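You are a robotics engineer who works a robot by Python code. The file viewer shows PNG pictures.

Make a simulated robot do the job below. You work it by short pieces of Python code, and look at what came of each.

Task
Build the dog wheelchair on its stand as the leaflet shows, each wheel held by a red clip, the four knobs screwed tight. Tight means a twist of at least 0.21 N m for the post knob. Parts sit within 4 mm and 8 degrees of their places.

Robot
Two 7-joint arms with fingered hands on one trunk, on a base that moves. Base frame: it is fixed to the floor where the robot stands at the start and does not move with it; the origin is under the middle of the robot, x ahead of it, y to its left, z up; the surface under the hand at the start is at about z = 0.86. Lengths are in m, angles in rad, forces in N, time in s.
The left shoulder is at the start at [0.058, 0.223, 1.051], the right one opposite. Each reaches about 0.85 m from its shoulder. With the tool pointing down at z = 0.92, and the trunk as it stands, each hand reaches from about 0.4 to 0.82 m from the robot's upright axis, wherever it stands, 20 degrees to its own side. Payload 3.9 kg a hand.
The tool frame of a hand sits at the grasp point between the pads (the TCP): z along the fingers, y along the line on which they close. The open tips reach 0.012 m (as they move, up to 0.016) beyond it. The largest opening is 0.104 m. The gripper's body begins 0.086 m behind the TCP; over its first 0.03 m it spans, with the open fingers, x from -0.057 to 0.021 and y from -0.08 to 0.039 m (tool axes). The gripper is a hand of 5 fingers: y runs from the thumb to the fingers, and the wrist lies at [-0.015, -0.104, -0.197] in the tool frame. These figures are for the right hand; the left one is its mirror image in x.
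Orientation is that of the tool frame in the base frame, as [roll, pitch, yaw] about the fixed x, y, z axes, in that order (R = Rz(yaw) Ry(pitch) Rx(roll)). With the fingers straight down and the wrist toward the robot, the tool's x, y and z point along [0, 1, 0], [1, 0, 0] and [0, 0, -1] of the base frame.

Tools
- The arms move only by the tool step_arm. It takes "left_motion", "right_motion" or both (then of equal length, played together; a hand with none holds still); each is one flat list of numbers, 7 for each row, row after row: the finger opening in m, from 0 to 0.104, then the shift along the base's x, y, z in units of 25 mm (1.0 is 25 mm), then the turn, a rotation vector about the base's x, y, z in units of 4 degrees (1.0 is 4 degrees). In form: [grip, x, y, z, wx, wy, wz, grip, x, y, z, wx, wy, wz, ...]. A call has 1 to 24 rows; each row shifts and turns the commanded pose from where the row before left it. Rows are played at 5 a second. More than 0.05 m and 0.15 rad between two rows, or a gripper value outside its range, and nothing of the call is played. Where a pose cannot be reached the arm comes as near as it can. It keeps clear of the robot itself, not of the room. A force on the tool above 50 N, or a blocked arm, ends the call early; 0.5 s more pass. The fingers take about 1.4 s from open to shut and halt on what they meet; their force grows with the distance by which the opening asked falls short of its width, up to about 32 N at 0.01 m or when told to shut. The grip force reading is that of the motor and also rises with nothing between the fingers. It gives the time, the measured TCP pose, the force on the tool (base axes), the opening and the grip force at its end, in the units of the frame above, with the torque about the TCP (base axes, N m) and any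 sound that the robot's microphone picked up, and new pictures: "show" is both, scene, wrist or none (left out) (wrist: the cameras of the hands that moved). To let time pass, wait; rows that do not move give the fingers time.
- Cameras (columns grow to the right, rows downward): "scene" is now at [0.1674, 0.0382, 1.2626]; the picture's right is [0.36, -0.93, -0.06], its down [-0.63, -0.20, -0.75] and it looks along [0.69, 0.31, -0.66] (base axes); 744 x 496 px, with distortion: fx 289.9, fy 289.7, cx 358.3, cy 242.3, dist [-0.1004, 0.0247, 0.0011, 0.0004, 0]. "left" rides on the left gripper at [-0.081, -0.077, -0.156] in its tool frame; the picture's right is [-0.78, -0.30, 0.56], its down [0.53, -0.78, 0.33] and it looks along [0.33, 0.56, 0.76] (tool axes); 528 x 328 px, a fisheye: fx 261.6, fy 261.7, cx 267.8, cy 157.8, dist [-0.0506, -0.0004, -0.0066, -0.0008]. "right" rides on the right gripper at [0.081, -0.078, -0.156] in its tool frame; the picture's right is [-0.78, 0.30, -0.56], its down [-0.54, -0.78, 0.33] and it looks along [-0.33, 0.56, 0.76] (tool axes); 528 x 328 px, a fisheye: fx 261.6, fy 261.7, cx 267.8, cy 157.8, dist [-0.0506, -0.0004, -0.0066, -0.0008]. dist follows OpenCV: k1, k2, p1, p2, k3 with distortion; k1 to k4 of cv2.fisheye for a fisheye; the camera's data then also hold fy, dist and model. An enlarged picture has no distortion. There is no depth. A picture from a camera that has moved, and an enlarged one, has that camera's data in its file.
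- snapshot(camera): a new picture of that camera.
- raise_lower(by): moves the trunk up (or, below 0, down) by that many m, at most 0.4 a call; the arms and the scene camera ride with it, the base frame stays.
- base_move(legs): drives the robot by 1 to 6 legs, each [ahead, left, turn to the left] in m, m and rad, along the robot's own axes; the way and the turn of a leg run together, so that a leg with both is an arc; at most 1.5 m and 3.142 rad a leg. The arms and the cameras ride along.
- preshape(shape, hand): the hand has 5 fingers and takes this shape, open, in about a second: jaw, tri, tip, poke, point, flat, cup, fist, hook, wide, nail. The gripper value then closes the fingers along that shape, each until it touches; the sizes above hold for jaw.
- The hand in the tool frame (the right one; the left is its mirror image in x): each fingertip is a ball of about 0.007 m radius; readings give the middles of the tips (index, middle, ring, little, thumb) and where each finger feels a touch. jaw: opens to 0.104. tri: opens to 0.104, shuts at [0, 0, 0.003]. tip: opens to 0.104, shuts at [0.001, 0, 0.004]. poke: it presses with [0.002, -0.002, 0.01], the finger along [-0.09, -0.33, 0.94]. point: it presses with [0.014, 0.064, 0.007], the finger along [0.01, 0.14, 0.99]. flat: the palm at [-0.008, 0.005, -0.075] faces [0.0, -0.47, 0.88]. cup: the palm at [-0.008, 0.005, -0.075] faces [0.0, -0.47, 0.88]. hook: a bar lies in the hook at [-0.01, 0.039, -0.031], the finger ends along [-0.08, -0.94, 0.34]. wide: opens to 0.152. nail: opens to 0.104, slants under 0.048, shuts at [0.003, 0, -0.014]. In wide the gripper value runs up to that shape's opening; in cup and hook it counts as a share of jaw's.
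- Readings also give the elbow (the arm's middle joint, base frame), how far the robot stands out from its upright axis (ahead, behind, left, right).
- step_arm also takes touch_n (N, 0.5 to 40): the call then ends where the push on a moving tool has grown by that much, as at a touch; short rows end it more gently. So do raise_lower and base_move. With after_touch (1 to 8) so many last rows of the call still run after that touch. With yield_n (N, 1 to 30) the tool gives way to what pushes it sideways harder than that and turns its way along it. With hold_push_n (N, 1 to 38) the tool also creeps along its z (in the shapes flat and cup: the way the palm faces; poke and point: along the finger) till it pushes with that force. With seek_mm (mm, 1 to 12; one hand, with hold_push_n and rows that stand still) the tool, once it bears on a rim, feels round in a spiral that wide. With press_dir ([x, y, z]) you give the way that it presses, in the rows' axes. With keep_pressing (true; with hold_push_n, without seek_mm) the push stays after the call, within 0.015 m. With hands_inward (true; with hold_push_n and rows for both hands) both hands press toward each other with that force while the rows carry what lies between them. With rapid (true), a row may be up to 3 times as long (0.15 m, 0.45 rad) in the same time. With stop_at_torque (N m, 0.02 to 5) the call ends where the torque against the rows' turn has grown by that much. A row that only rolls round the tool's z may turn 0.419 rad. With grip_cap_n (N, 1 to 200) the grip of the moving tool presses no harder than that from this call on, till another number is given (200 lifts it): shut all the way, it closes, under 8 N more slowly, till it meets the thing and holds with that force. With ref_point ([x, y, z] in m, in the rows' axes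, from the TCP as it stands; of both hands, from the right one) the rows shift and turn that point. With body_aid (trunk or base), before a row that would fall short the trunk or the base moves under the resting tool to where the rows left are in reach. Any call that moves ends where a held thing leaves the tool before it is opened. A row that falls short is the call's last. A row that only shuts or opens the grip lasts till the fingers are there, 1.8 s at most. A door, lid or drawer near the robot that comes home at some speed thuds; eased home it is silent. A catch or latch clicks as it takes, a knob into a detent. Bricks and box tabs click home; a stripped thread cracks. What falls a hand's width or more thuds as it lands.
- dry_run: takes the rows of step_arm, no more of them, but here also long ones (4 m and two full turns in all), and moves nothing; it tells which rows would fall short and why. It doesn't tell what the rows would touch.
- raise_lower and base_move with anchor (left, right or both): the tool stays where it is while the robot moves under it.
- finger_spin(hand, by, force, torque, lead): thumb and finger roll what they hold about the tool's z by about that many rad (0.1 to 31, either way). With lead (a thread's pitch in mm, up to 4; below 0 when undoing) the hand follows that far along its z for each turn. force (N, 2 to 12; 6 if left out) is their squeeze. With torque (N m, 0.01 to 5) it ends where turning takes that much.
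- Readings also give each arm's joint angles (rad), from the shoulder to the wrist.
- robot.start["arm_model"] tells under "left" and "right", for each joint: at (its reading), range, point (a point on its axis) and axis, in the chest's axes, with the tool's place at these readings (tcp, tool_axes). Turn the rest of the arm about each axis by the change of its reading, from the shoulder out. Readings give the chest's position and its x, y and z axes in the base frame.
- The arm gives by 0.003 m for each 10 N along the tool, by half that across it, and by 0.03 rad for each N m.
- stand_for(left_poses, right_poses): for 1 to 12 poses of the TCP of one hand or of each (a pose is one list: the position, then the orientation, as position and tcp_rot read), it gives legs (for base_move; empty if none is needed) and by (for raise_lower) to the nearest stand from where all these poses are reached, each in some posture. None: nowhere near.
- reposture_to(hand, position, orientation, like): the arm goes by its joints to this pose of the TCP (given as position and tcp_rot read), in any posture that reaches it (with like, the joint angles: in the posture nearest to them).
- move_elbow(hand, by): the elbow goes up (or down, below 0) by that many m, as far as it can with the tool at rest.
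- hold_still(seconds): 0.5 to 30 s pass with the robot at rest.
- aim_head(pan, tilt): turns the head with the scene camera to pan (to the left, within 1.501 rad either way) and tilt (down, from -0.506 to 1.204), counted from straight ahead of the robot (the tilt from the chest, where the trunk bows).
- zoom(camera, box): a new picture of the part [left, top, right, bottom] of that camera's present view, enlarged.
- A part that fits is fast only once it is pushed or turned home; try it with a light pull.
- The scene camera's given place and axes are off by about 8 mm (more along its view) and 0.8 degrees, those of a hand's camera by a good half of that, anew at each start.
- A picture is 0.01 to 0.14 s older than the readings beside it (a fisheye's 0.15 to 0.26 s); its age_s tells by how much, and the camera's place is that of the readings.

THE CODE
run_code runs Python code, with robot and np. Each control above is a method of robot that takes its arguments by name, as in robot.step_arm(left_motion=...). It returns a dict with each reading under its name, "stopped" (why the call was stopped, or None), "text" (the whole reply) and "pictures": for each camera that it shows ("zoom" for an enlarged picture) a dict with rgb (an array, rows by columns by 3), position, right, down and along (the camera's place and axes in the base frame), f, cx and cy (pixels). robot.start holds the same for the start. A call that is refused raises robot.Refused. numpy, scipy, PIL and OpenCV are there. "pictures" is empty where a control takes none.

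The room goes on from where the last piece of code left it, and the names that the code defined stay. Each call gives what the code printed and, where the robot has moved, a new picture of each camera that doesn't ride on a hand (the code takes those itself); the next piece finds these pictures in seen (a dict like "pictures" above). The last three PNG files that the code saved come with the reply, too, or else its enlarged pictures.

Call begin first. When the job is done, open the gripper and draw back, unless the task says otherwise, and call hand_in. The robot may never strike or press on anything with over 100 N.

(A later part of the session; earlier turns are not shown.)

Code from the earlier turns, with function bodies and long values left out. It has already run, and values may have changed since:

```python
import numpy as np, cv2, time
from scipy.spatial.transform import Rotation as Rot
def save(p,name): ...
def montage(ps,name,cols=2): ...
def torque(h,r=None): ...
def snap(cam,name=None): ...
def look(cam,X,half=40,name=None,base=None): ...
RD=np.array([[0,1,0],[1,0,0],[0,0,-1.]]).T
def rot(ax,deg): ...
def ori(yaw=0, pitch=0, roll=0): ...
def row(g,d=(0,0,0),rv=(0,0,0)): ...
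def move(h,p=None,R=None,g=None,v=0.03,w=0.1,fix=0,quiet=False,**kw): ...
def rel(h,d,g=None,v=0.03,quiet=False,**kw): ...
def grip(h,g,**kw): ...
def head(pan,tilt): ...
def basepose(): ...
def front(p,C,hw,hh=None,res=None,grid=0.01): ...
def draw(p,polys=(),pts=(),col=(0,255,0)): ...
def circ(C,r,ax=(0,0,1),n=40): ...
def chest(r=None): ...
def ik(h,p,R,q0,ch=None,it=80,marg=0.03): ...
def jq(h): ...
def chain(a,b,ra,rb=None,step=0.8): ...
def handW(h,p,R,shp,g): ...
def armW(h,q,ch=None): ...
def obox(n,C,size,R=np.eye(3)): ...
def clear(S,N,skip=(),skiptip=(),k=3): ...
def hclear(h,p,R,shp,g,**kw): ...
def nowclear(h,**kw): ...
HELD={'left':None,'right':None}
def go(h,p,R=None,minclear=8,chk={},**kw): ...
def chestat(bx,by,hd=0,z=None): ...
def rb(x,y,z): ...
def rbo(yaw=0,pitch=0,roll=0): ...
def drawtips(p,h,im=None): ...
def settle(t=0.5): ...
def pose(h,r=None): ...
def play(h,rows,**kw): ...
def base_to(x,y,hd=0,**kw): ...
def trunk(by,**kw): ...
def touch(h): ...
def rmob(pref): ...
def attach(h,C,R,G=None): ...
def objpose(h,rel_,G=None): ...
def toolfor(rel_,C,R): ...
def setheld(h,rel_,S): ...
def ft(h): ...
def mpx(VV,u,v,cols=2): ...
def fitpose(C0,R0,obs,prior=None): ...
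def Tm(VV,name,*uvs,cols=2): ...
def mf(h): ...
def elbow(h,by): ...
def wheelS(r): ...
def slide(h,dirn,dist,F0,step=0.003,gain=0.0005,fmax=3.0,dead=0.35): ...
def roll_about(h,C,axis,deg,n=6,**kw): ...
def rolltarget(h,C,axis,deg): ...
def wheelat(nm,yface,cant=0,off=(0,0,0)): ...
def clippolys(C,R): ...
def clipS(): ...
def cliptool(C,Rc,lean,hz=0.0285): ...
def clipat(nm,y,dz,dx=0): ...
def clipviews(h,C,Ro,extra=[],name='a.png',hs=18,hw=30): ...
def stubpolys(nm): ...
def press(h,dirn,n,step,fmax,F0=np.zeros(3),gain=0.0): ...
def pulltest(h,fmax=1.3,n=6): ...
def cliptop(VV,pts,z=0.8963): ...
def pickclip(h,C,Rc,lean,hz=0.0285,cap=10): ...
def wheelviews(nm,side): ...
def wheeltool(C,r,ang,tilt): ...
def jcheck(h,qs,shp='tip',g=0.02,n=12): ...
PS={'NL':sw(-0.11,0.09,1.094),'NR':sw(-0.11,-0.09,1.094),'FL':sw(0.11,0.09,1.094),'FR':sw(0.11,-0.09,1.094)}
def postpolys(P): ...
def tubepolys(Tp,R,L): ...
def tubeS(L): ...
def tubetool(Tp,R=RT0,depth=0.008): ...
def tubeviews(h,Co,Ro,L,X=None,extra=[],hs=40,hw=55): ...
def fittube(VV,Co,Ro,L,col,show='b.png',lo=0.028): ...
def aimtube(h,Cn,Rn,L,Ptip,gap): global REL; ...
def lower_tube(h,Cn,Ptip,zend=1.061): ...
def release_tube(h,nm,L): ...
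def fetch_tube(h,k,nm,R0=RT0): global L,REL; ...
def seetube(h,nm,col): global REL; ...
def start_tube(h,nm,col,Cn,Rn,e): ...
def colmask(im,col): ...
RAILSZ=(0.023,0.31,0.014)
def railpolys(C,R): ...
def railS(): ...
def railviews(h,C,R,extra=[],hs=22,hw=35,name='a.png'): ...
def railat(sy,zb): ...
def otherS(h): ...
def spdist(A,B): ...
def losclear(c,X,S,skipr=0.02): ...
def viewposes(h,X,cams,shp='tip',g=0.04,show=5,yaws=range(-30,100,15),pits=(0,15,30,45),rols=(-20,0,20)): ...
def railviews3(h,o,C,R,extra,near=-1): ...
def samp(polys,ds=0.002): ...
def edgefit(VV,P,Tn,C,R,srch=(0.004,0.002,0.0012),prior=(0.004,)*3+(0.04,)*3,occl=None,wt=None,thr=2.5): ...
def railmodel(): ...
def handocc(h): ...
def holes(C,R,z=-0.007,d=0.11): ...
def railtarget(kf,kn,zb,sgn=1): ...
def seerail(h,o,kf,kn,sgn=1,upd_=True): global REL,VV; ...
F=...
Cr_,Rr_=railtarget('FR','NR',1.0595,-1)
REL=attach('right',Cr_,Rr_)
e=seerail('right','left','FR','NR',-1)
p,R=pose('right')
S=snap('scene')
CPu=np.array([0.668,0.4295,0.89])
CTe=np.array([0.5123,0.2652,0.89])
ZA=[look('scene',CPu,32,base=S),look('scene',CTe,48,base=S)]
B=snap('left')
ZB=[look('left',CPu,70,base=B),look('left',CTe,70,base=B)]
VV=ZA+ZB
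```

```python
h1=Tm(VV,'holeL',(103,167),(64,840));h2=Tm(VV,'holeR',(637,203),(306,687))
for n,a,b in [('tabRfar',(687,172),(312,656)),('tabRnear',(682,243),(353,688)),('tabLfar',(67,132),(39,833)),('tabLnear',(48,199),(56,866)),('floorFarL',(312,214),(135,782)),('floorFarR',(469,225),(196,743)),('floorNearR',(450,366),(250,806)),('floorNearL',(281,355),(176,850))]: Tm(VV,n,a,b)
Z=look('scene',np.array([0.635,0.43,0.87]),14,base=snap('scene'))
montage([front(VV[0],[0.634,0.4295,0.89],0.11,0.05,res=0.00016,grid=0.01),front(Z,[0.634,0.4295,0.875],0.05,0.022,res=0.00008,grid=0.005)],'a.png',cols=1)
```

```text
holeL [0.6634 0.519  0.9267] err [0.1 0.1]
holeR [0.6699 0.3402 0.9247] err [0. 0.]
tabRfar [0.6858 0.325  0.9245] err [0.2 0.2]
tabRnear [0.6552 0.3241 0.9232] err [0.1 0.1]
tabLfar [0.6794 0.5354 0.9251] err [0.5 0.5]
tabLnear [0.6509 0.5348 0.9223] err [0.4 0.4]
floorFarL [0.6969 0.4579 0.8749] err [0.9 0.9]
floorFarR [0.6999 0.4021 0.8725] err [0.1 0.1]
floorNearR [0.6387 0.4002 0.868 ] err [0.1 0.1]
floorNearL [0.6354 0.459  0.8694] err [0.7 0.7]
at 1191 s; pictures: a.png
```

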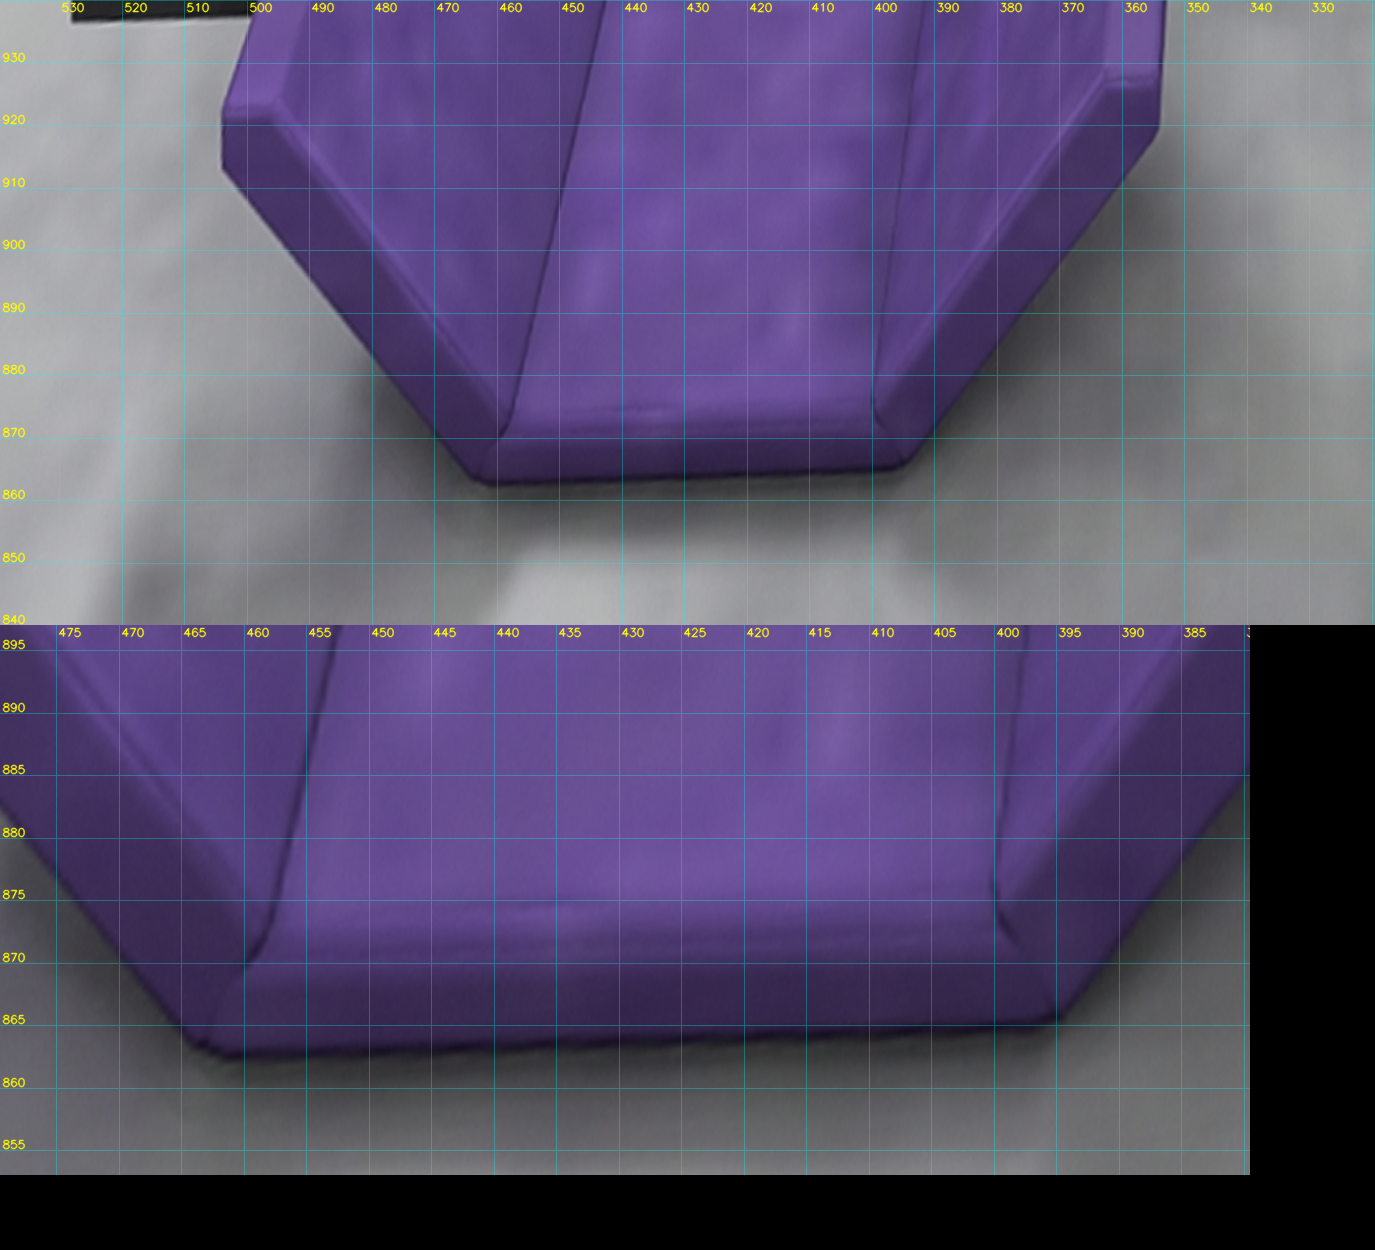

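```python
TZ=0.0635
def slingpolys(C,R,w):
    prof=np.array([[-0.074,TZ],[-0.066,TZ],[-0.029,0.01],[0.029,0.01],[0.066,TZ],[0.074,TZ],[0.074,0.054],[0.034,0],[-0.034,0],[-0.074,0.054],[-0.074,TZ]])
    Ls=[np.c_[np.full(len(prof),s*w/2),prof] for s in(1,-1)]+tabs()
    return [C+l@R.T for l in Ls]
def tabs():
    Ls=[]
    for s in(1,-1): Ls+=[np.array([[0.015,s*0.075,TZ],[0.015,s*0.105,TZ],[-0.015,s*0.105,TZ],[-0.015,s*0.075,TZ]]),circ((0,s*0.09,TZ),0.006)]
    return Ls
SP,STn=samp(tabs(),0.0015)
def slingS(w):
    S=[]
    for x in np.linspace(-w/2+0.005,w/2-0.005,5):
        S+=[chain((x,-0.03,0.005),(x,0.03,0.005),0.005)]+[chain((x,s*0.031,0.005),(x,s*0.069,0.058),0.005) for s in(1,-1)]
    for s in(1,-1):
        for x in(-0.012,0.012): S.append(chain((x,s*0.077,TZ-0.002),(x,s*0.103,TZ-0.002),0.002,step=3))
    return np.vstack(S)
def slingob(n,C,R,w):
    rmob(n);obox(n+'F',C+R@np.array([0,0,0.005]),(w,0.064,0.01),R)
    for s in(1,-1):
        obox(n+'S%d'%s,C+R@np.array([0,s*0.0505,0.032]),(w,0.074,0.009),R@rot('x',s*54.5))
        obox(n+'T%d'%s,C+R@np.array([0,s*0.089,TZ-0.002]),(0.031,0.033,0.004),R)
CPs,RPs=edgefit([VV[0],VV[2]],SP,STn,np.array([0.6675,0.4295,0.861]),rot('z',1.5),srch=(0.003,0.002,0.001),prior=(0.004,0.004,0.001,0.003,0.003,0.04))
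go('left',[0.56,0.34,1.06],ori(-30),quiet=True);settle();B=snap('left');S=snap('scene')
V2=[look('scene',CTe,48,base=S),look('left',CTe,85,base=B)]
CTs,RTs=edgefit(V2,SP,STn,np.array([0.5123,0.2652,0.861]),rot('z',3.1-90),srch=(0.003,0.002,0.001),prior=(0.004,0.004,0.001,0.003,0.003,0.04))
print(CPs,Rot.from_matrix(RPs).as_euler('xyz',degrees=True),CTs,Rot.from_matrix(RTs).as_euler('xyz',degrees=True))
montage([draw(VV[0],slingpolys(CPs,RPs,0.064)),draw(V2[0],slingpolys(CTs,RTs,0.05)),draw(VV[2],slingpolys(CPs,RPs,0.064)),draw(V2[1],slingpolys(CTs,RTs,0.05))],'a.png')
```

```text
edgefit dC [ 4.7  0.8 -0.5] drot [-0.02 -3.35 -0.04] n [161, 191] res 0.13
 edgefit dC [-1.1 -0.7  1.8] drot [-0.79  0.15 -0.42] n [132, 190] res 0.31
[0.6722 0.4303 0.8605] [-0.1115 -3.3516  1.4669] [0.5112 0.2645 0.8628] [ -0.1946  -0.7854 -87.3211]
at 1194 s; pictures: scene, a.png
```

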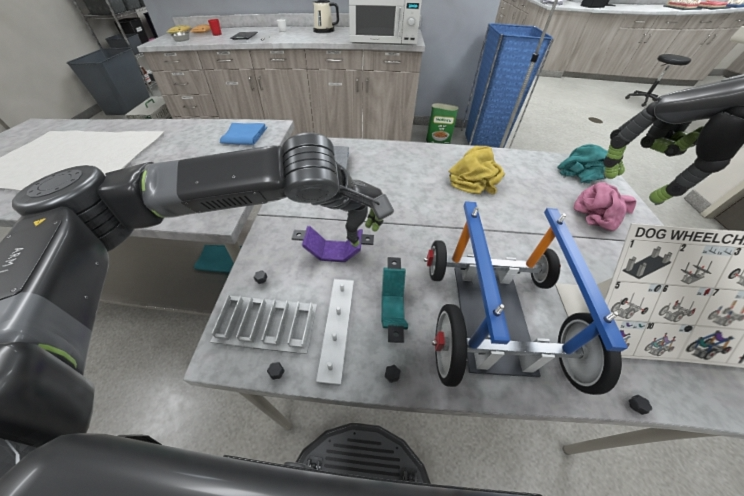

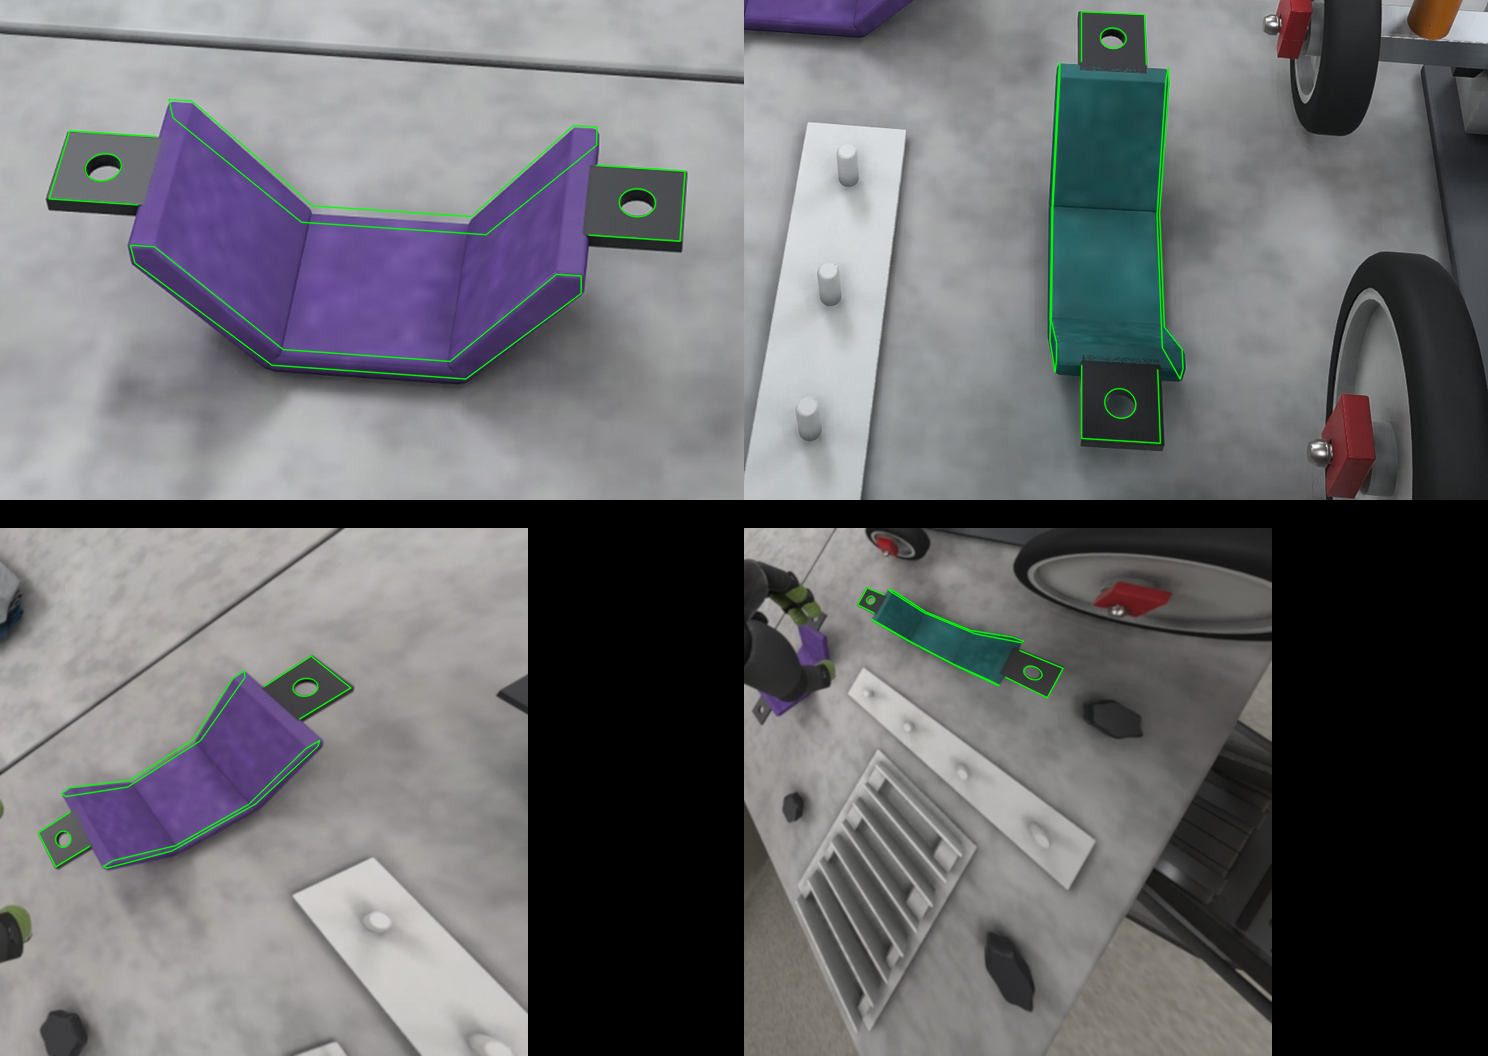

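```python
CPs=np.array([0.6685,0.4303,0.861]);RPs=rot('z',1.47);CTs=np.array([0.5112,0.2652,0.861]);RTs=rot('z',-87.3)
slingob('purple',CPs,RPs,0.065);slingob('teal',CTs,RTs,0.05)
Rg=RPs@RD;Pg=np.r_[CPs[:2],0.872]
print(hclear('left',Pg,Rg,'tri',0.085,k=5));print(hclear('left',Pg,Rg,'tri',0.06,k=5))
grip('left',0.086)
go('left',Pg+[0,0,0.15],Rg,quiet=True)
go('left',Pg+[0,0,0.015],Rg,v=0.015,minclear=4)
ft('left')
move('left',Pg-[0,0,0.002],Rg,v=0.002,touch_n=1.5)
settle();S=snap('scene');B=snap('left')
VV=[look('scene',CPs+[0,0,0.02],32,base=S),look('left',CPs,75,base=B)]
montage(VV+[drawtips(dict(v,rgb=draw(v,slingpolys(CPs,RPs,0.065))),'left') for v in VV],'a.png');ft('left');print(mf('left'));touch('left')
```

```text
[(0, 'table', 'tipF'), (10, 'purpleF', 'tipT'), (10, 'purpleS1', 'curl'), (17, 'purpleS-1', 'tipF'), (23, 'purpleT1', 'curl')]
[(-3, 'purpleF', 'tipT'), (0, 'table', 'tipF'), (10, 'purpleS1', 'tipF'), (11, 'purpleS-1', 'tipF'), (23, 'purpleT1', 'curl')]
left p [0.5597 0.3405 1.0618] yaw,pitch,roll -29.6 -0.1 -0.1 F [0.5 0.2 1.1] T [ 0.    0.   -0.03] gap 0.0869 gf 0.1
left p [0.6682 0.4301 0.8864] yaw,pitch,roll 1.4 -0.1 -0.1 F [-0.4 -0.2  1.6] T [-0.02  0.01  0.  ] gap 0.0869 gf 0.1
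t 1199.8 I [-7.8 50.2  4. ] M [ 8.9 49.9  3.2] T [  0.2 -52.    3.1] gf 0.1 F [-0.4 -0.2  1.6]
  > stopped in row 9 (left hand): the force on the tool changed by as much as was asked; the commanded pose now lies on the row's line, as far along as the tool got
STOPPED: stopped in row 9 (left hand): the force on the tool changed by as much as was asked; the commanded pose now lies on the row's line, as far along as the tool got
left p [0.6687 0.4287 0.8717] yaw,pitch,roll 1.4 0.4 0.1 F [-1.  -0.5  0.7] T [ 0.01 -0.03 -0.01] gap 0.087 gf 0.1
t 1202.9 I [-7.8 50.2  4. ] M [ 8.9 49.9  3.2] T [  0.2 -52.    3.1] gf 0.1 F [ 0.2 -0.3  0.9]
[-0.36  0.18  0.45]
left touch ['left_touch: [-, [0.0128, 0.0512, 0.0122], -, -, -]'] tips [[-0.0078, 0.0502, 0.004], [0.0089, 0.0499, 0.0032], [0.0002, -0.052, 0.0031]]
at 1203 s; pictures: scene, a.png
```

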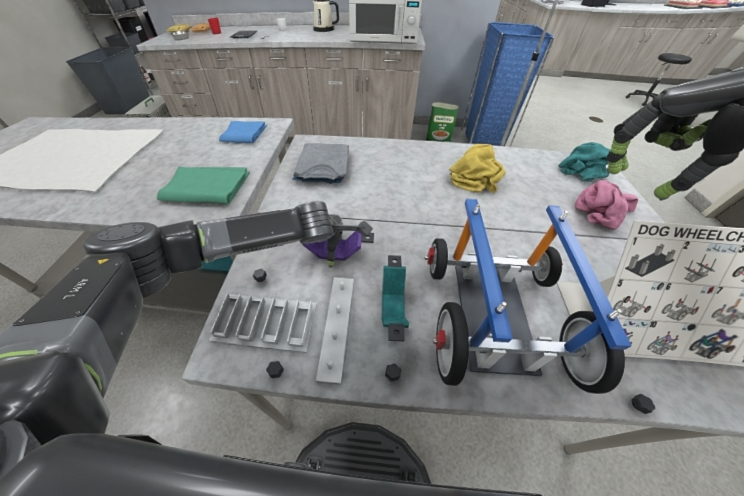

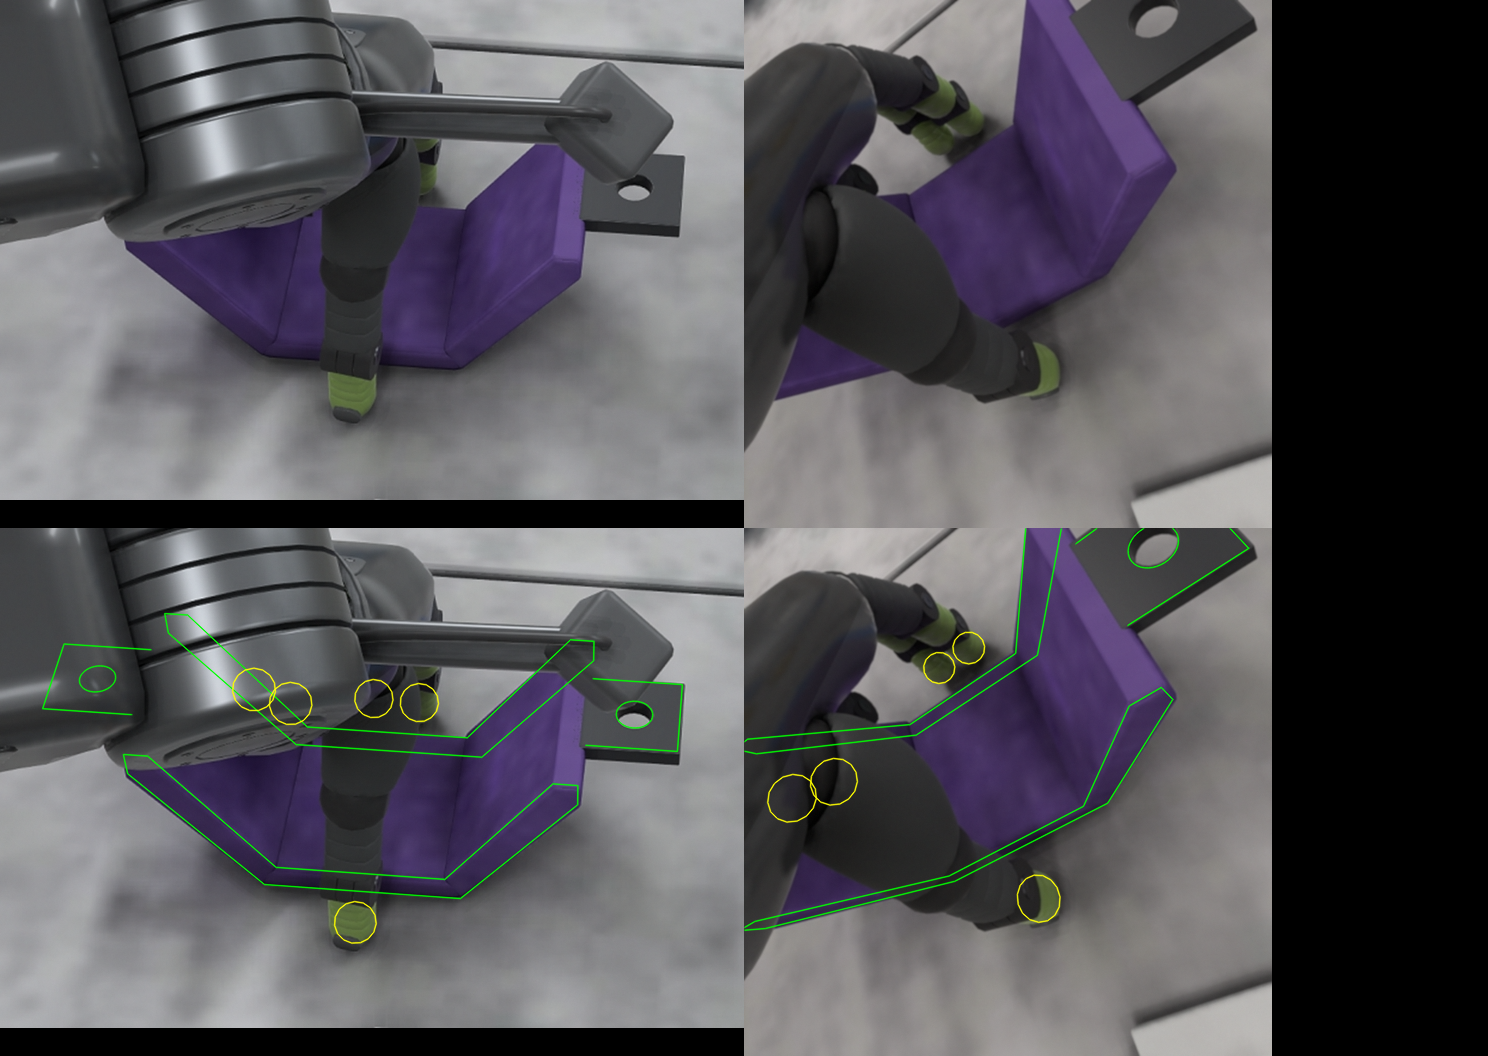

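```python
grip('left',0.07,grip_cap_n=9);grip('left',0.03,grip_cap_n=9);ft('left');touch('left')
REL=attach('left',CPs,RPs);setheld('left',REL,slingS(0.065));rmob('purple')
rel('left',(0,0,0.015),v=0.003);ft('left');touch('left')
def slingviews(h,C,R,w,extra=[],o=None,hs=34,hw=90):
    settle();S=snap('scene');B=snap(h);X=C+R@np.array([0,0,0.04]);sg=-1 if h=='left' else 1
    VV=[look('scene',X,hs,base=S),look(h,C+R@np.array([0,sg*0.05,0.05]),hw,base=B)]
    montage(VV+[draw(v,slingpolys(C,R,w)+extra) for v in VV],'a.png');return VV
Co,Ro=objpose('left',REL);VV=slingviews('left',Co,Ro,0.065);print(mf('left'))
```

```text
left p [0.6691 0.429  0.8715] yaw,pitch,roll 1.4 0.3 0.2 F [-0.3  0.8  1.1] T [0.03 0.04 0.  ] gap 0.0657 gf 0.3
left p [0.669  0.4289 0.8716] yaw,pitch,roll 1.5 0.4 0.1 F [ 1.2  0.8 -0.2] T [ 0.03 -0.07 -0.02] gap 0.0631 gf 9.3
t 1205.4 I [-7.6 36.4  4. ] M [ 8.2 36.9  3.7] T [  0.3 -40.9   3.2] gf 9.3 F [ 1.2  0.8 -0.2]
left touch ['left_touch: [[-0.0073, 0.0319, 0.0039], [0.0092, 0.0334, 0.005], -, -, [-0.0003, -0.0365, 0.0031]]'] tips [[-0.0076, 0.0364, 0.004], [0.0082, 0.0369, 0.0037], [0.0003, -0.0409, 0.0032]]
left p [0.669  0.4291 0.8871] yaw,pitch,roll 1.4 0.4 0.2 F [-0.5  0.1  0.3] T [-0.01 -0.04  0.01] gap 0.0631 gf 9.2
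t 1206.8 I [-7.6 36.4  4. ] M [ 8.2 36.9  3.7] T [  0.3 -40.9   3.2] gf 9.2 F [-0.5  0.1  0.3]
left touch ['left_touch: [[-0.0078, 0.032, 0.0042], [0.0088, 0.0322, 0.0034], -, -, [0.0007, -0.0362, 0.003]]'] tips [[-0.0076, 0.0364, 0.004], [0.0082, 0.0369, 0.0037], [0.0003, -0.0409, 0.0032]]
[-0.09 -0.11 -0.45]
at 1207 s; pictures: scene, a.png
```

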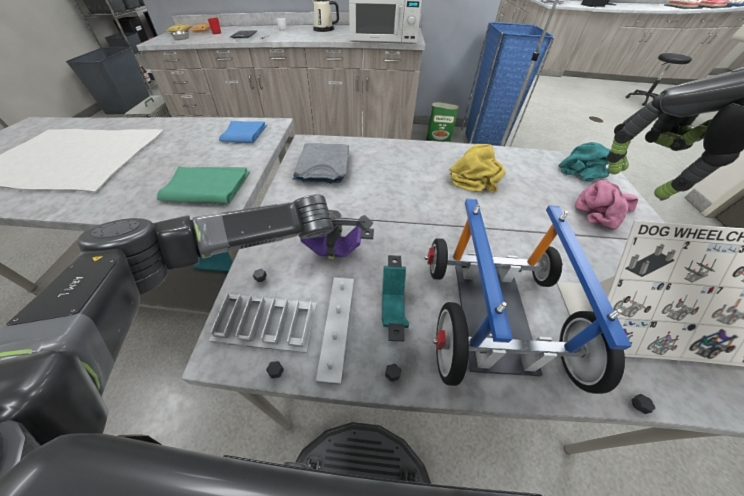

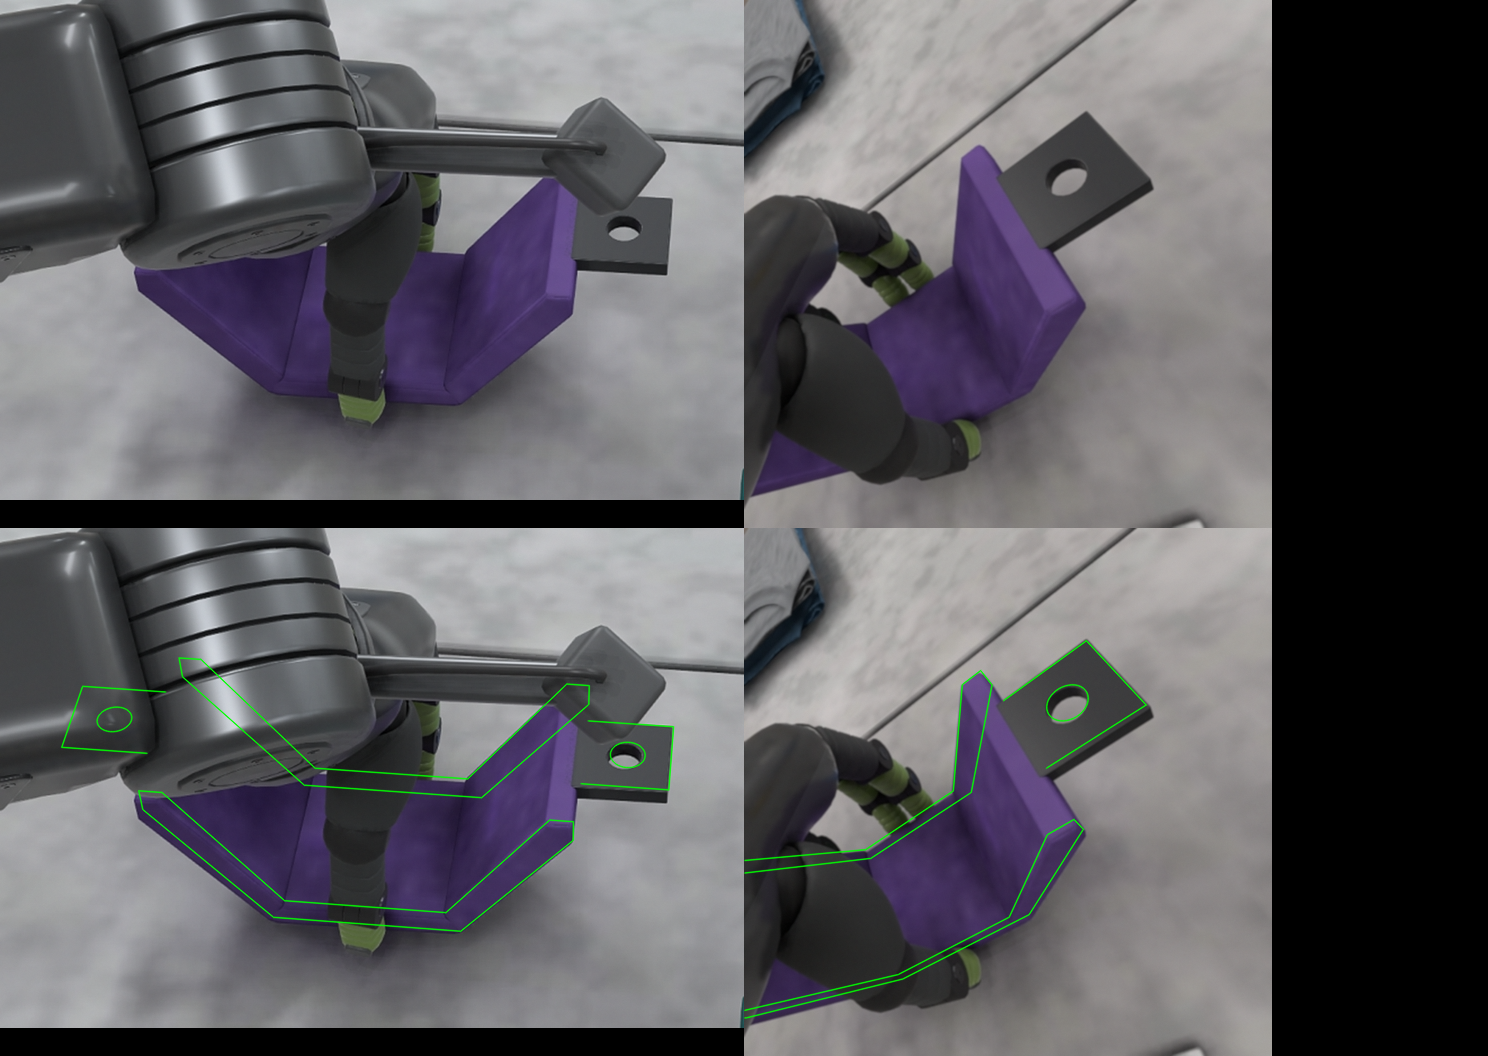

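```python
p,R=pose('left');go('left',[p[0]-0.03,p[1],1.0],R,quiet=True);go('left',[0.6,0.42,1.135],R,quiet=True)
def slingtarget(kl,kr,ztabbot):
    d=PS[kl]-PS[kr];R=rot('z',np.degrees(np.arctan2(d[1],d[0]))-90);C=(PS[kl]+PS[kr])/2;C[2]=ztabbot+0.004-TZ;return C,R
Pt,Rt=toolfor(REL,*slingtarget('FL','FR',1.1));print(Pt,hclear('left',*toolfor(REL,*slingtarget('FL','FR',1.074)),'tri',0.085))
cam0=S['position']-np.r_[basepose()[0],0];print(cam0,chest()[0])
for b in [(0.1,0.1,0),(0.05,0.1,0),(0.0,0.1,0),(0.0,0.2,0),(0.0,0.0,0),(0.05,0.3,0),(0.1,0.3,0),(0.05,-0.1,0),(0.05,0.35,-20)]:
  for cz in (1.27,1.17):
    ch=chestat(*b,z=cz);q,ok=ik('left',Pt,Rt,jq('left'),ch);c=rot('z',b[2])@cam0+[b[0],b[1],cz-chest()[0][2]]
    A=armW('left',q,ch);Sx=np.vstack([handW('left',Pt,Rt,'tri',0.063)[0],A[0]])
    print(b,cz,ok,q.round(2),'los',[round(1000*losclear(c,PS[k]+[0,0,0.01],Sx)) for k in('FL','FR')],clear(*A,k=1))
```

```text
[0.6268 0.0302 1.0511] [(30, 'railLon', 'curl'), (34, 'A2postL', 'palm'), (35, 'tubeFL', 'curl')]
[0.0718 0.0087 1.4663] [0.0746 0.2965 1.2647]
(0.1, 0.1, 0) 1.27 True [ 1.46  0.11 -1.5   1.48  0.81 -1.5   1.4 ] los [-6, 16] [(130, 'railLon', 'fore')]
(0.1, 0.1, 0) 1.17 True [ 1.63  0.09 -1.4   1.45  0.96 -1.61  1.32] los [9, 33] [(115, 'railLon', 'fore')]
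(0.05, 0.1, 0) 1.27 True [ 1.47  0.05 -1.48  1.24  0.83 -1.39  1.26] los [-7, 25] [(127, 'A1postL', 'fore')]
(0.05, 0.1, 0) 1.17 True [ 1.63  0.04 -1.4   1.21  0.96 -1.51  1.18] los [9, 42] [(110, 'A1postL', 'fore')]
(0.0, 0.1, 0) 1.27 True [ 1.47 -0.05 -1.46  0.95  0.86 -1.27  1.1 ] los [-7, 33] [(119, 'A1postL', 'fore')]
(0.0, 0.1, 0) 1.17 True [ 1.64 -0.06 -1.39  0.91  0.97 -1.39  1.01] los [3, 49] [(98, 'A1postL', 'fore')]
(0.0, 0.2, 0) 1.27 False [ 1.52 -0.37 -1.57  0.54  0.97 -1.15  1.07] los [-21, 18] [(121, 'A1postL', 'fore')]
(0.0, 0.2, 0) 1.17 False [ 1.72 -0.37 -1.57  0.53  1.15 -1.24  1.  ] los [-11, 35] [(105, 'A1postL', 'fore')]
(0.0, 0.0, 0) 1.27 True [ 1.45  0.25 -1.45  1.23  0.87 -1.28  1.07] los [2, 26] [(115, 'A1postL', 'fore')]
(0.0, 0.0, 0) 1.17 True [ 1.61  0.23 -1.38  1.2   0.99 -1.41  0.98] los [14, 43] [(94, 'A1postL', 'fore')]
(0.05, 0.3, 0) 1.27 False [ 1.44 -0.37 -1.43  0.66  0.73 -1.33  1.31] los [-6, 3] [(120, 'railLon', 'fore')]
(0.05, 0.3, 0) 1.17 False [ 1.66 -0.37 -1.43  0.65  0.93 -1.39  1.27] los [11, 17] [(122, 'railLon', 'fore')]
(0.1, 0.3, 0) 1.27 False [ 1.65 -0.37 -1.87  0.88  1.21 -1.26  1.54] los [-3, -5] [(118, 'railLon', 'fore')]
(0.1, 0.3, 0) 1.17 False [ 1.84 -0.37 -1.76  0.79  1.32 -1.34  1.45] los [26, 10] [(130, 'A2postL', 'fore')]
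(0.05, -0.1, 0) 1.27 True [ 1.42  0.6  -1.43  1.61  0.88 -1.31  1.09] los [5, 19] [(116, 'A1postL', 'fore')]
(0.05, -0.1, 0) 1.17 True [ 1.58  0.58 -1.35  1.59  1.03 -1.45  1.01] los [22, 37] [(93, 'A1postL', 'fore')]
(0.05, 0.35, -20) 1.27 False [ 1.53 -0.37 -1.57  0.41  0.92 -1.27  1.27] los [-23, 3] [(131, 'A1postL', 'fore')]
(0.05, 0.35, -20) 1.17 False [ 1.71 -0.37 -1.57  0.4   1.07 -1.37  1.18] los [-16, 15] [(115, 'A1postL', 'fore')]
at 1210 s; pictures: scene
```

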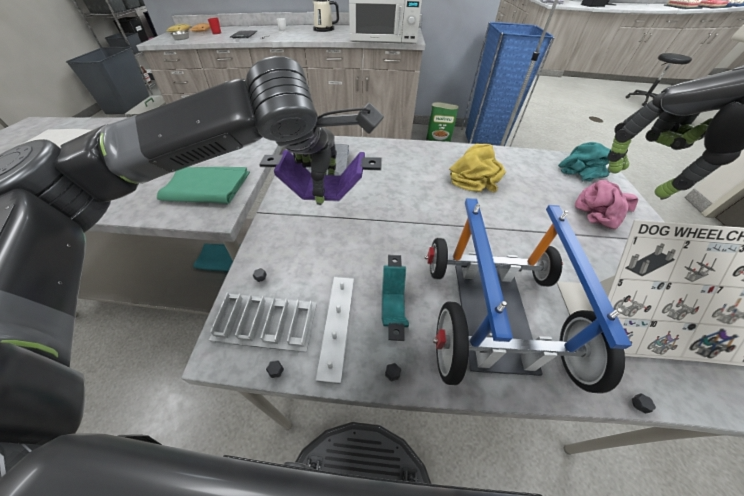

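```python
p,R=pose('left');go('left',[p[0],p[1],1.22],R,quiet=True)
base_to(0.05,-0.07,0)
trunk(-0.07)
head(0.15,0.6)
go('left',*toolfor(REL,*slingtarget('FL','FR',1.17)),quiet=True)
go('left',*toolfor(REL,*slingtarget('FL','FR',1.115)),v=0.01,minclear=2)
print(jq('left'),nowclear('left'))
def tabs():
    Ls=[]
    for s in(1,-1): Ls+=[np.array([[0.0157,s*0.075,TZ],[0.0157,s*0.1055,TZ],[-0.0157,s*0.1055,TZ],[-0.0157,s*0.075,TZ]]),circ((0,s*0.09,TZ),0.006)]
    return Ls
SP,STn=samp(tabs()+[np.array([[-0.02,s*0.029,0.01],[0.02,s*0.029,0.01]]) for s in(1,-1)],0.0015)
def seesling(h,kl,kr,w,hs=16):
    global REL,VV
    Co,Ro=objpose(h,REL);ex=postpolys(PS[kl])+postpolys(PS[kr]);sg=-1 if h=='left' else 1
    settle();S=snap('scene');B=snap(h)
    VV=[look('scene',Co+Ro@np.array([0,s*0.085,0.055]),hs,base=S) for s in(1,-1)]+[look(h,Co+Ro@np.array([0,sg*0.075,0.055]),65,base=B),look('scene',Co+[0,0,0.035],2.6*hs,base=S)]
    Cn,Rn=edgefit(VV,SP,STn,Co,Ro,srch=(0.003,0.0015,0.001),occl=np.vstack([handocc(h),armW(h,jq(h))[0]]),prior=(0.002,)*3+(0.02,)*3)
    e=[H-PS[k] for H,k in zip(holes(Cn,Rn,TZ-0.004,0.09),(kl,kr))];print(' left',(e[0]*1000).round(1),'right',(e[1]*1000).round(1),mf(h))
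    REL=attach(h,Cn,Rn)
    montage([draw(v,slingpolys(Cn,Rn,w)+ex) for v in VV],'a.png');return e
e=seesling('left','FL','FR',0.065)
```

```text
base [ 0.0466 -0.0682] 0.3 None
trunk [ 0.0308 -0.0691  1.1922] [-0.308, 0.083] None
left p [0.6266 0.0301 1.066 ] yaw,pitch,roll 1.5 0.3 -0.2 F [ 0.6 -0.3 -0.3] T [ 0.01 -0.02  0.02] gap 0.0639 gf 9.3
[ 1.428  0.436 -1.098  1.585  0.84  -1.62   0.967] ([(42, 'A2postL', 'curl'), (47, 'railLon', 'curl'), (59, 'tubeFL', 'curl')], [(82, 'A1postL', 'elbow'), (91, 'railLon', 'elbow'), (105, 'tubeNL', 'elbow')])
 edgefit dC [ 2.2 -0.6 -0. ] drot [ 0.18 -0.23  1.14] n [47, 44, 29, 125] res 0.18
 left [ 0.3 -0.7 20.7] right [ 3.6 -0.6 20.9] [-0.03 -0.   -1.01]
at 1220 s; pictures: scene, a.png
```

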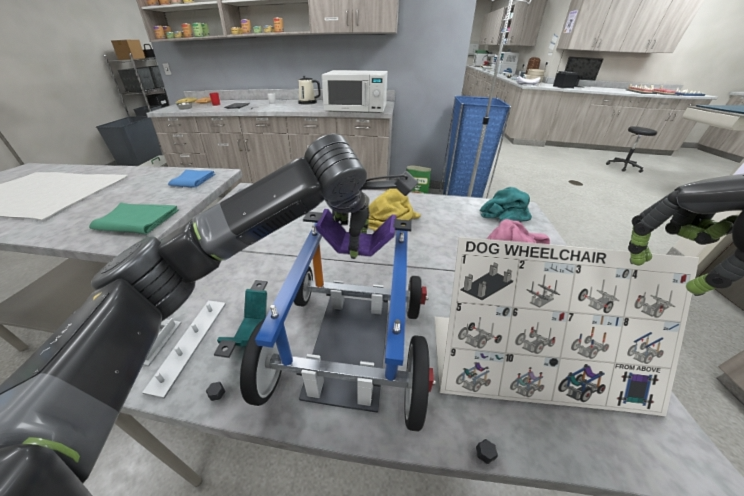

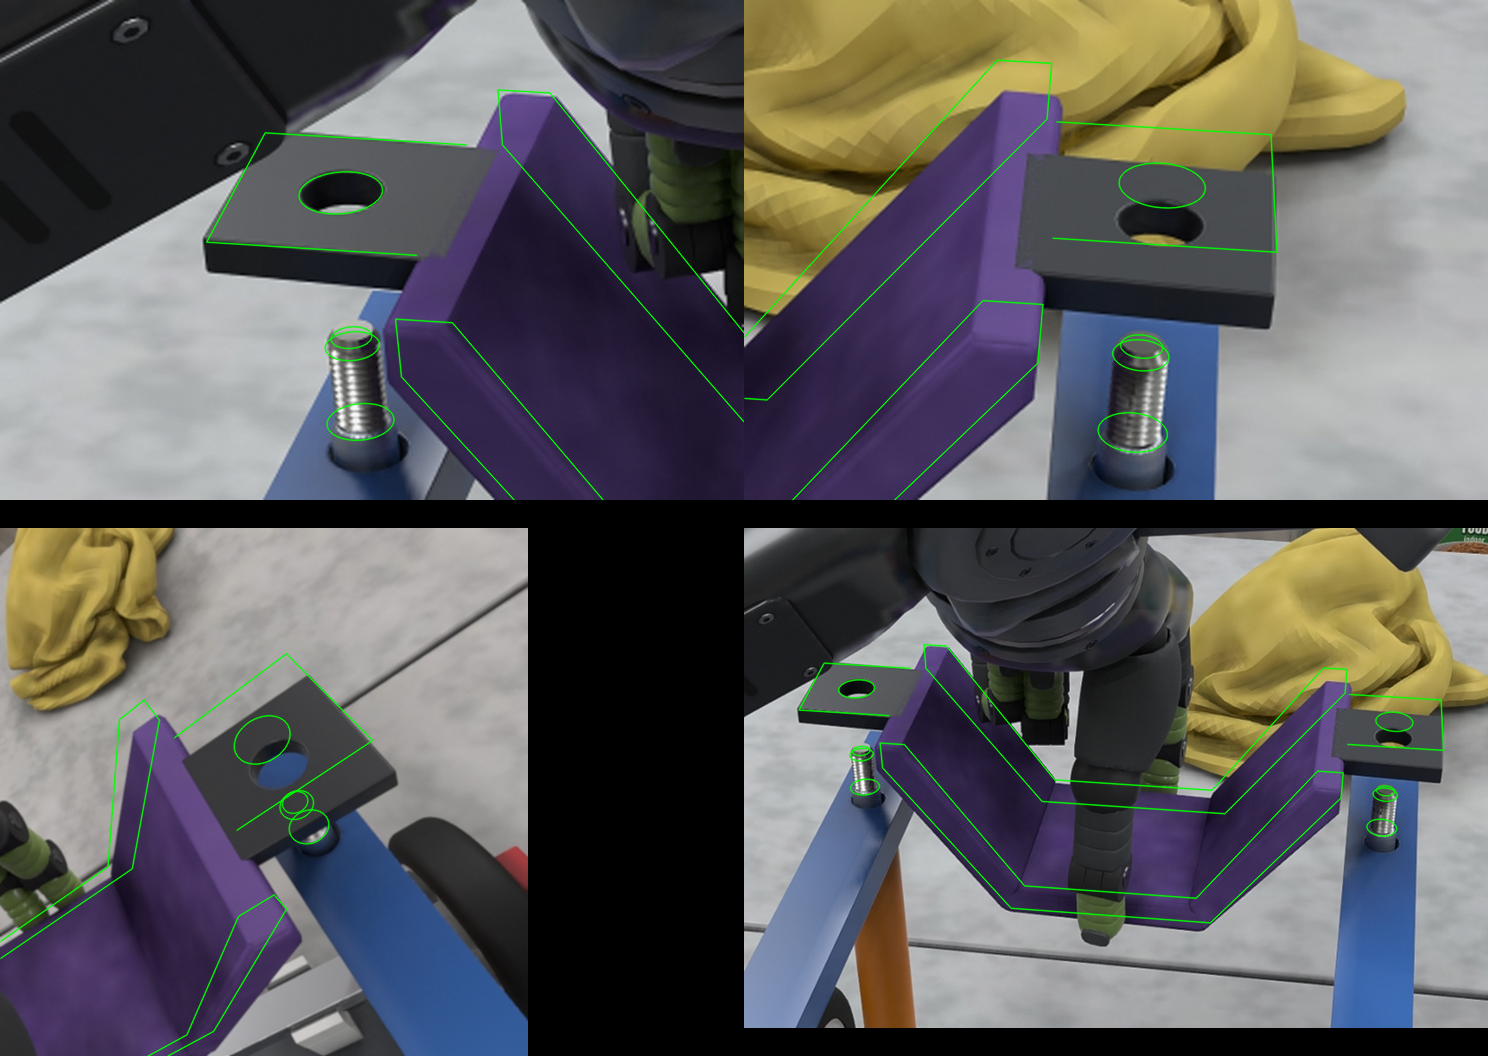

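```python
Co,Ro=objpose('left',REL)
obs=[((0,0.09,TZ),mpx(VV,341,192)),((0,-0.09,TZ),mpx(VV,1159,222)),((0,-0.09,TZ),mpx(VV,279,764)),((0.0157,-0.1055,TZ),mpx(VV,1276,171)),((0.0157,-0.1055,TZ),mpx(VV,311,676)),((-0.0157,-0.1055,TZ),mpx(VV,1273,294)),((-0.0157,-0.1055,TZ),mpx(VV,396,768)),((0.0157,0.1055,TZ),mpx(VV,265,133)),((-0.0157,0.1055,TZ),mpx(VV,204,238))]
Cn,Rn=fitpose(Co,Ro,obs,prior=[0.005]*3+[0.05]*3)
Cn,Rn=edgefit(VV,SP,STn,Cn,Rn,srch=(0.0012,0.001),occl=np.vstack([handocc('left'),armW('left',jq('left'))[0]]),prior=(0.002,)*3+(0.02,)*3)
print([(H-PS[k])*1000 for H,k in zip(holes(Cn,Rn,TZ-0.004,0.09),('FL','FR'))],Rot.from_matrix(Rn).as_euler('xyz',degrees=True));ft('left')
montage([draw(v,slingpolys(Cn,Rn,0.065)) for v in VV],'a.png')
```

```text
fit dC [-3.9  0.5 -0.7] drot [ 0.8 -0.  -1.8] res [0.3 0.4 0.3 0.3 0.6 0.2 0.5 0.5 0.3]
 edgefit dC [ 1.   0.1 -0.2] drot [ 0.14 -0.61 -0.04] n [47, 99, 97, 179] res 0.08
[array([-0.4052, -0.9933, 21.239 ]), array([-2.8155, -0.9993, 18.6074])] [ 0.8377 -0.7608  0.79  ]
t 1220.0 I [-8.4 36.4  4. ] M [ 9.5 36.8  2.7] T [  0.5 -40.9   2.9] gf 9.1 F [ 0.3 -0.4 -0.1]
at 1220 s; pictures: a.png
```

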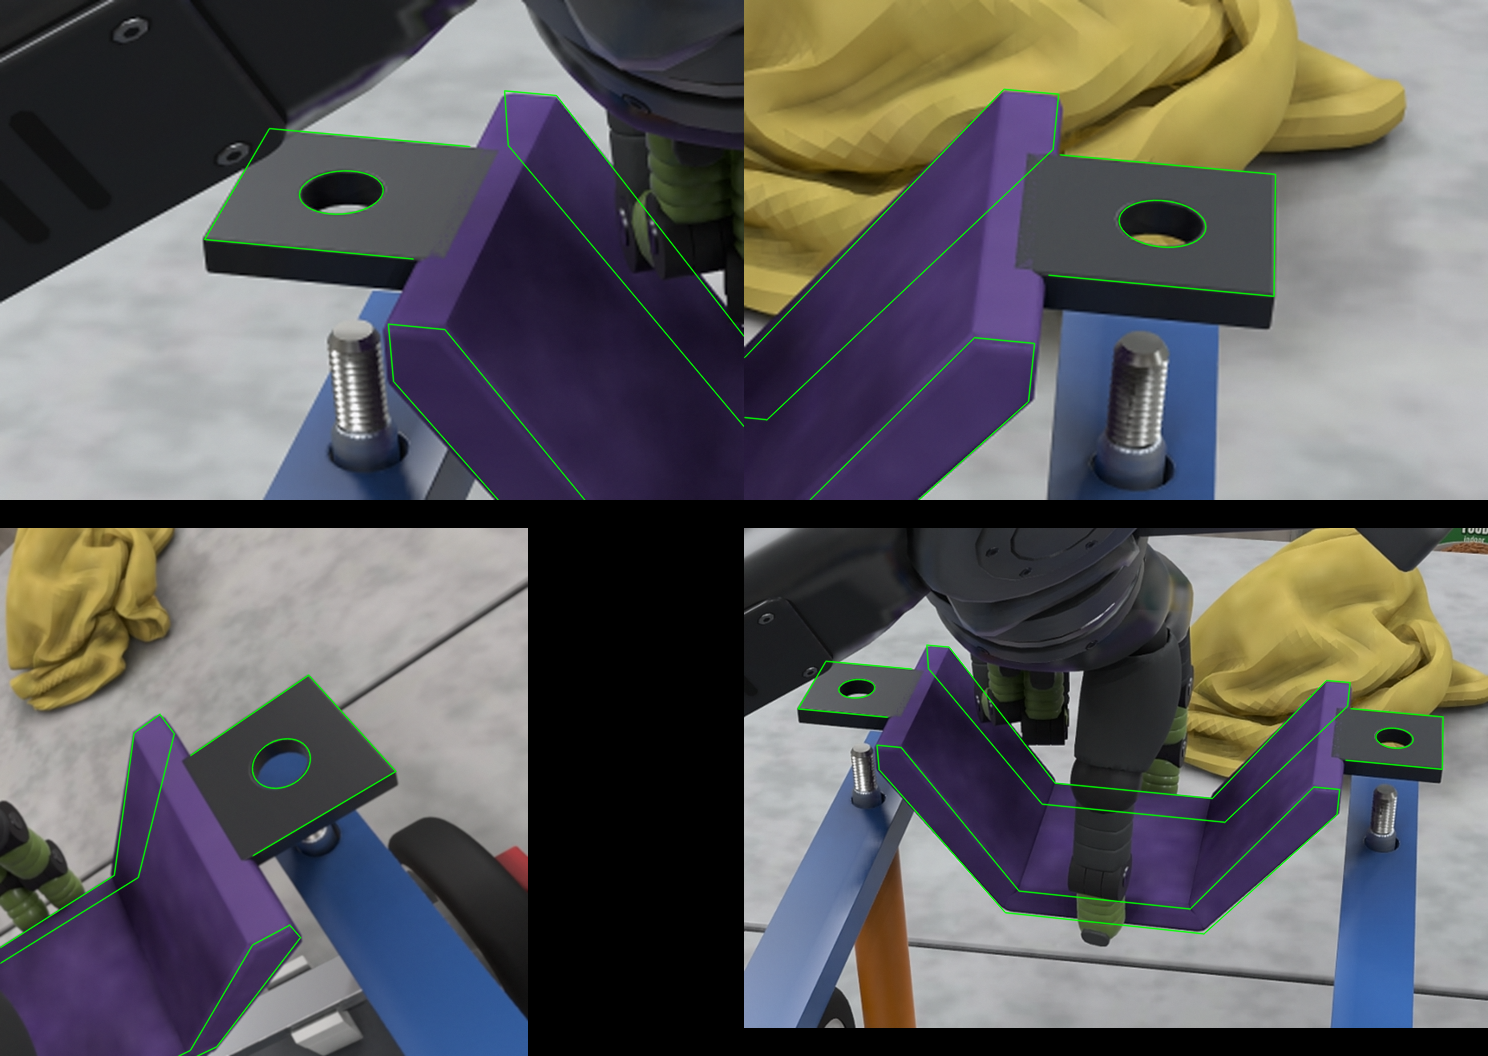

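```python
REL=attach('left',Cn,Rn);PS['FL']=PS['FL']+[0.0009,0,0]
elbow('left',0.05)
move('left',*toolfor(REL,*slingtarget('FL','FR',1.1)),v=0.005,quiet=True)
print(nowclear('left'))
e=seesling('left','FL','FR',0.065)
```

```text
elbow [0.3613 0.2947 1.2084] [ 1.623  0.497 -1.401  1.583  1.021 -1.445  1.094] None
([(36, 'railLon', 'curl'), (37, 'A2postL', 'curl'), (47, 'tubeFL', 'curl')], [(107, 'A1postL', 'fore'), (116, 'railLon', 'fore'), (135, 'tubeNL', 'fore')])
 edgefit dC [ 0.5 -1.2 -0.6] drot [-0.03 -0.08  0.82] n [99, 99, 99, 230] res 0.13
 left [-1.  -1.3  5.1] right [ 1.8 -1.2  5.4] [-0.2   0.25 -0.89]
at 1223 s; pictures: scene, a.png
```

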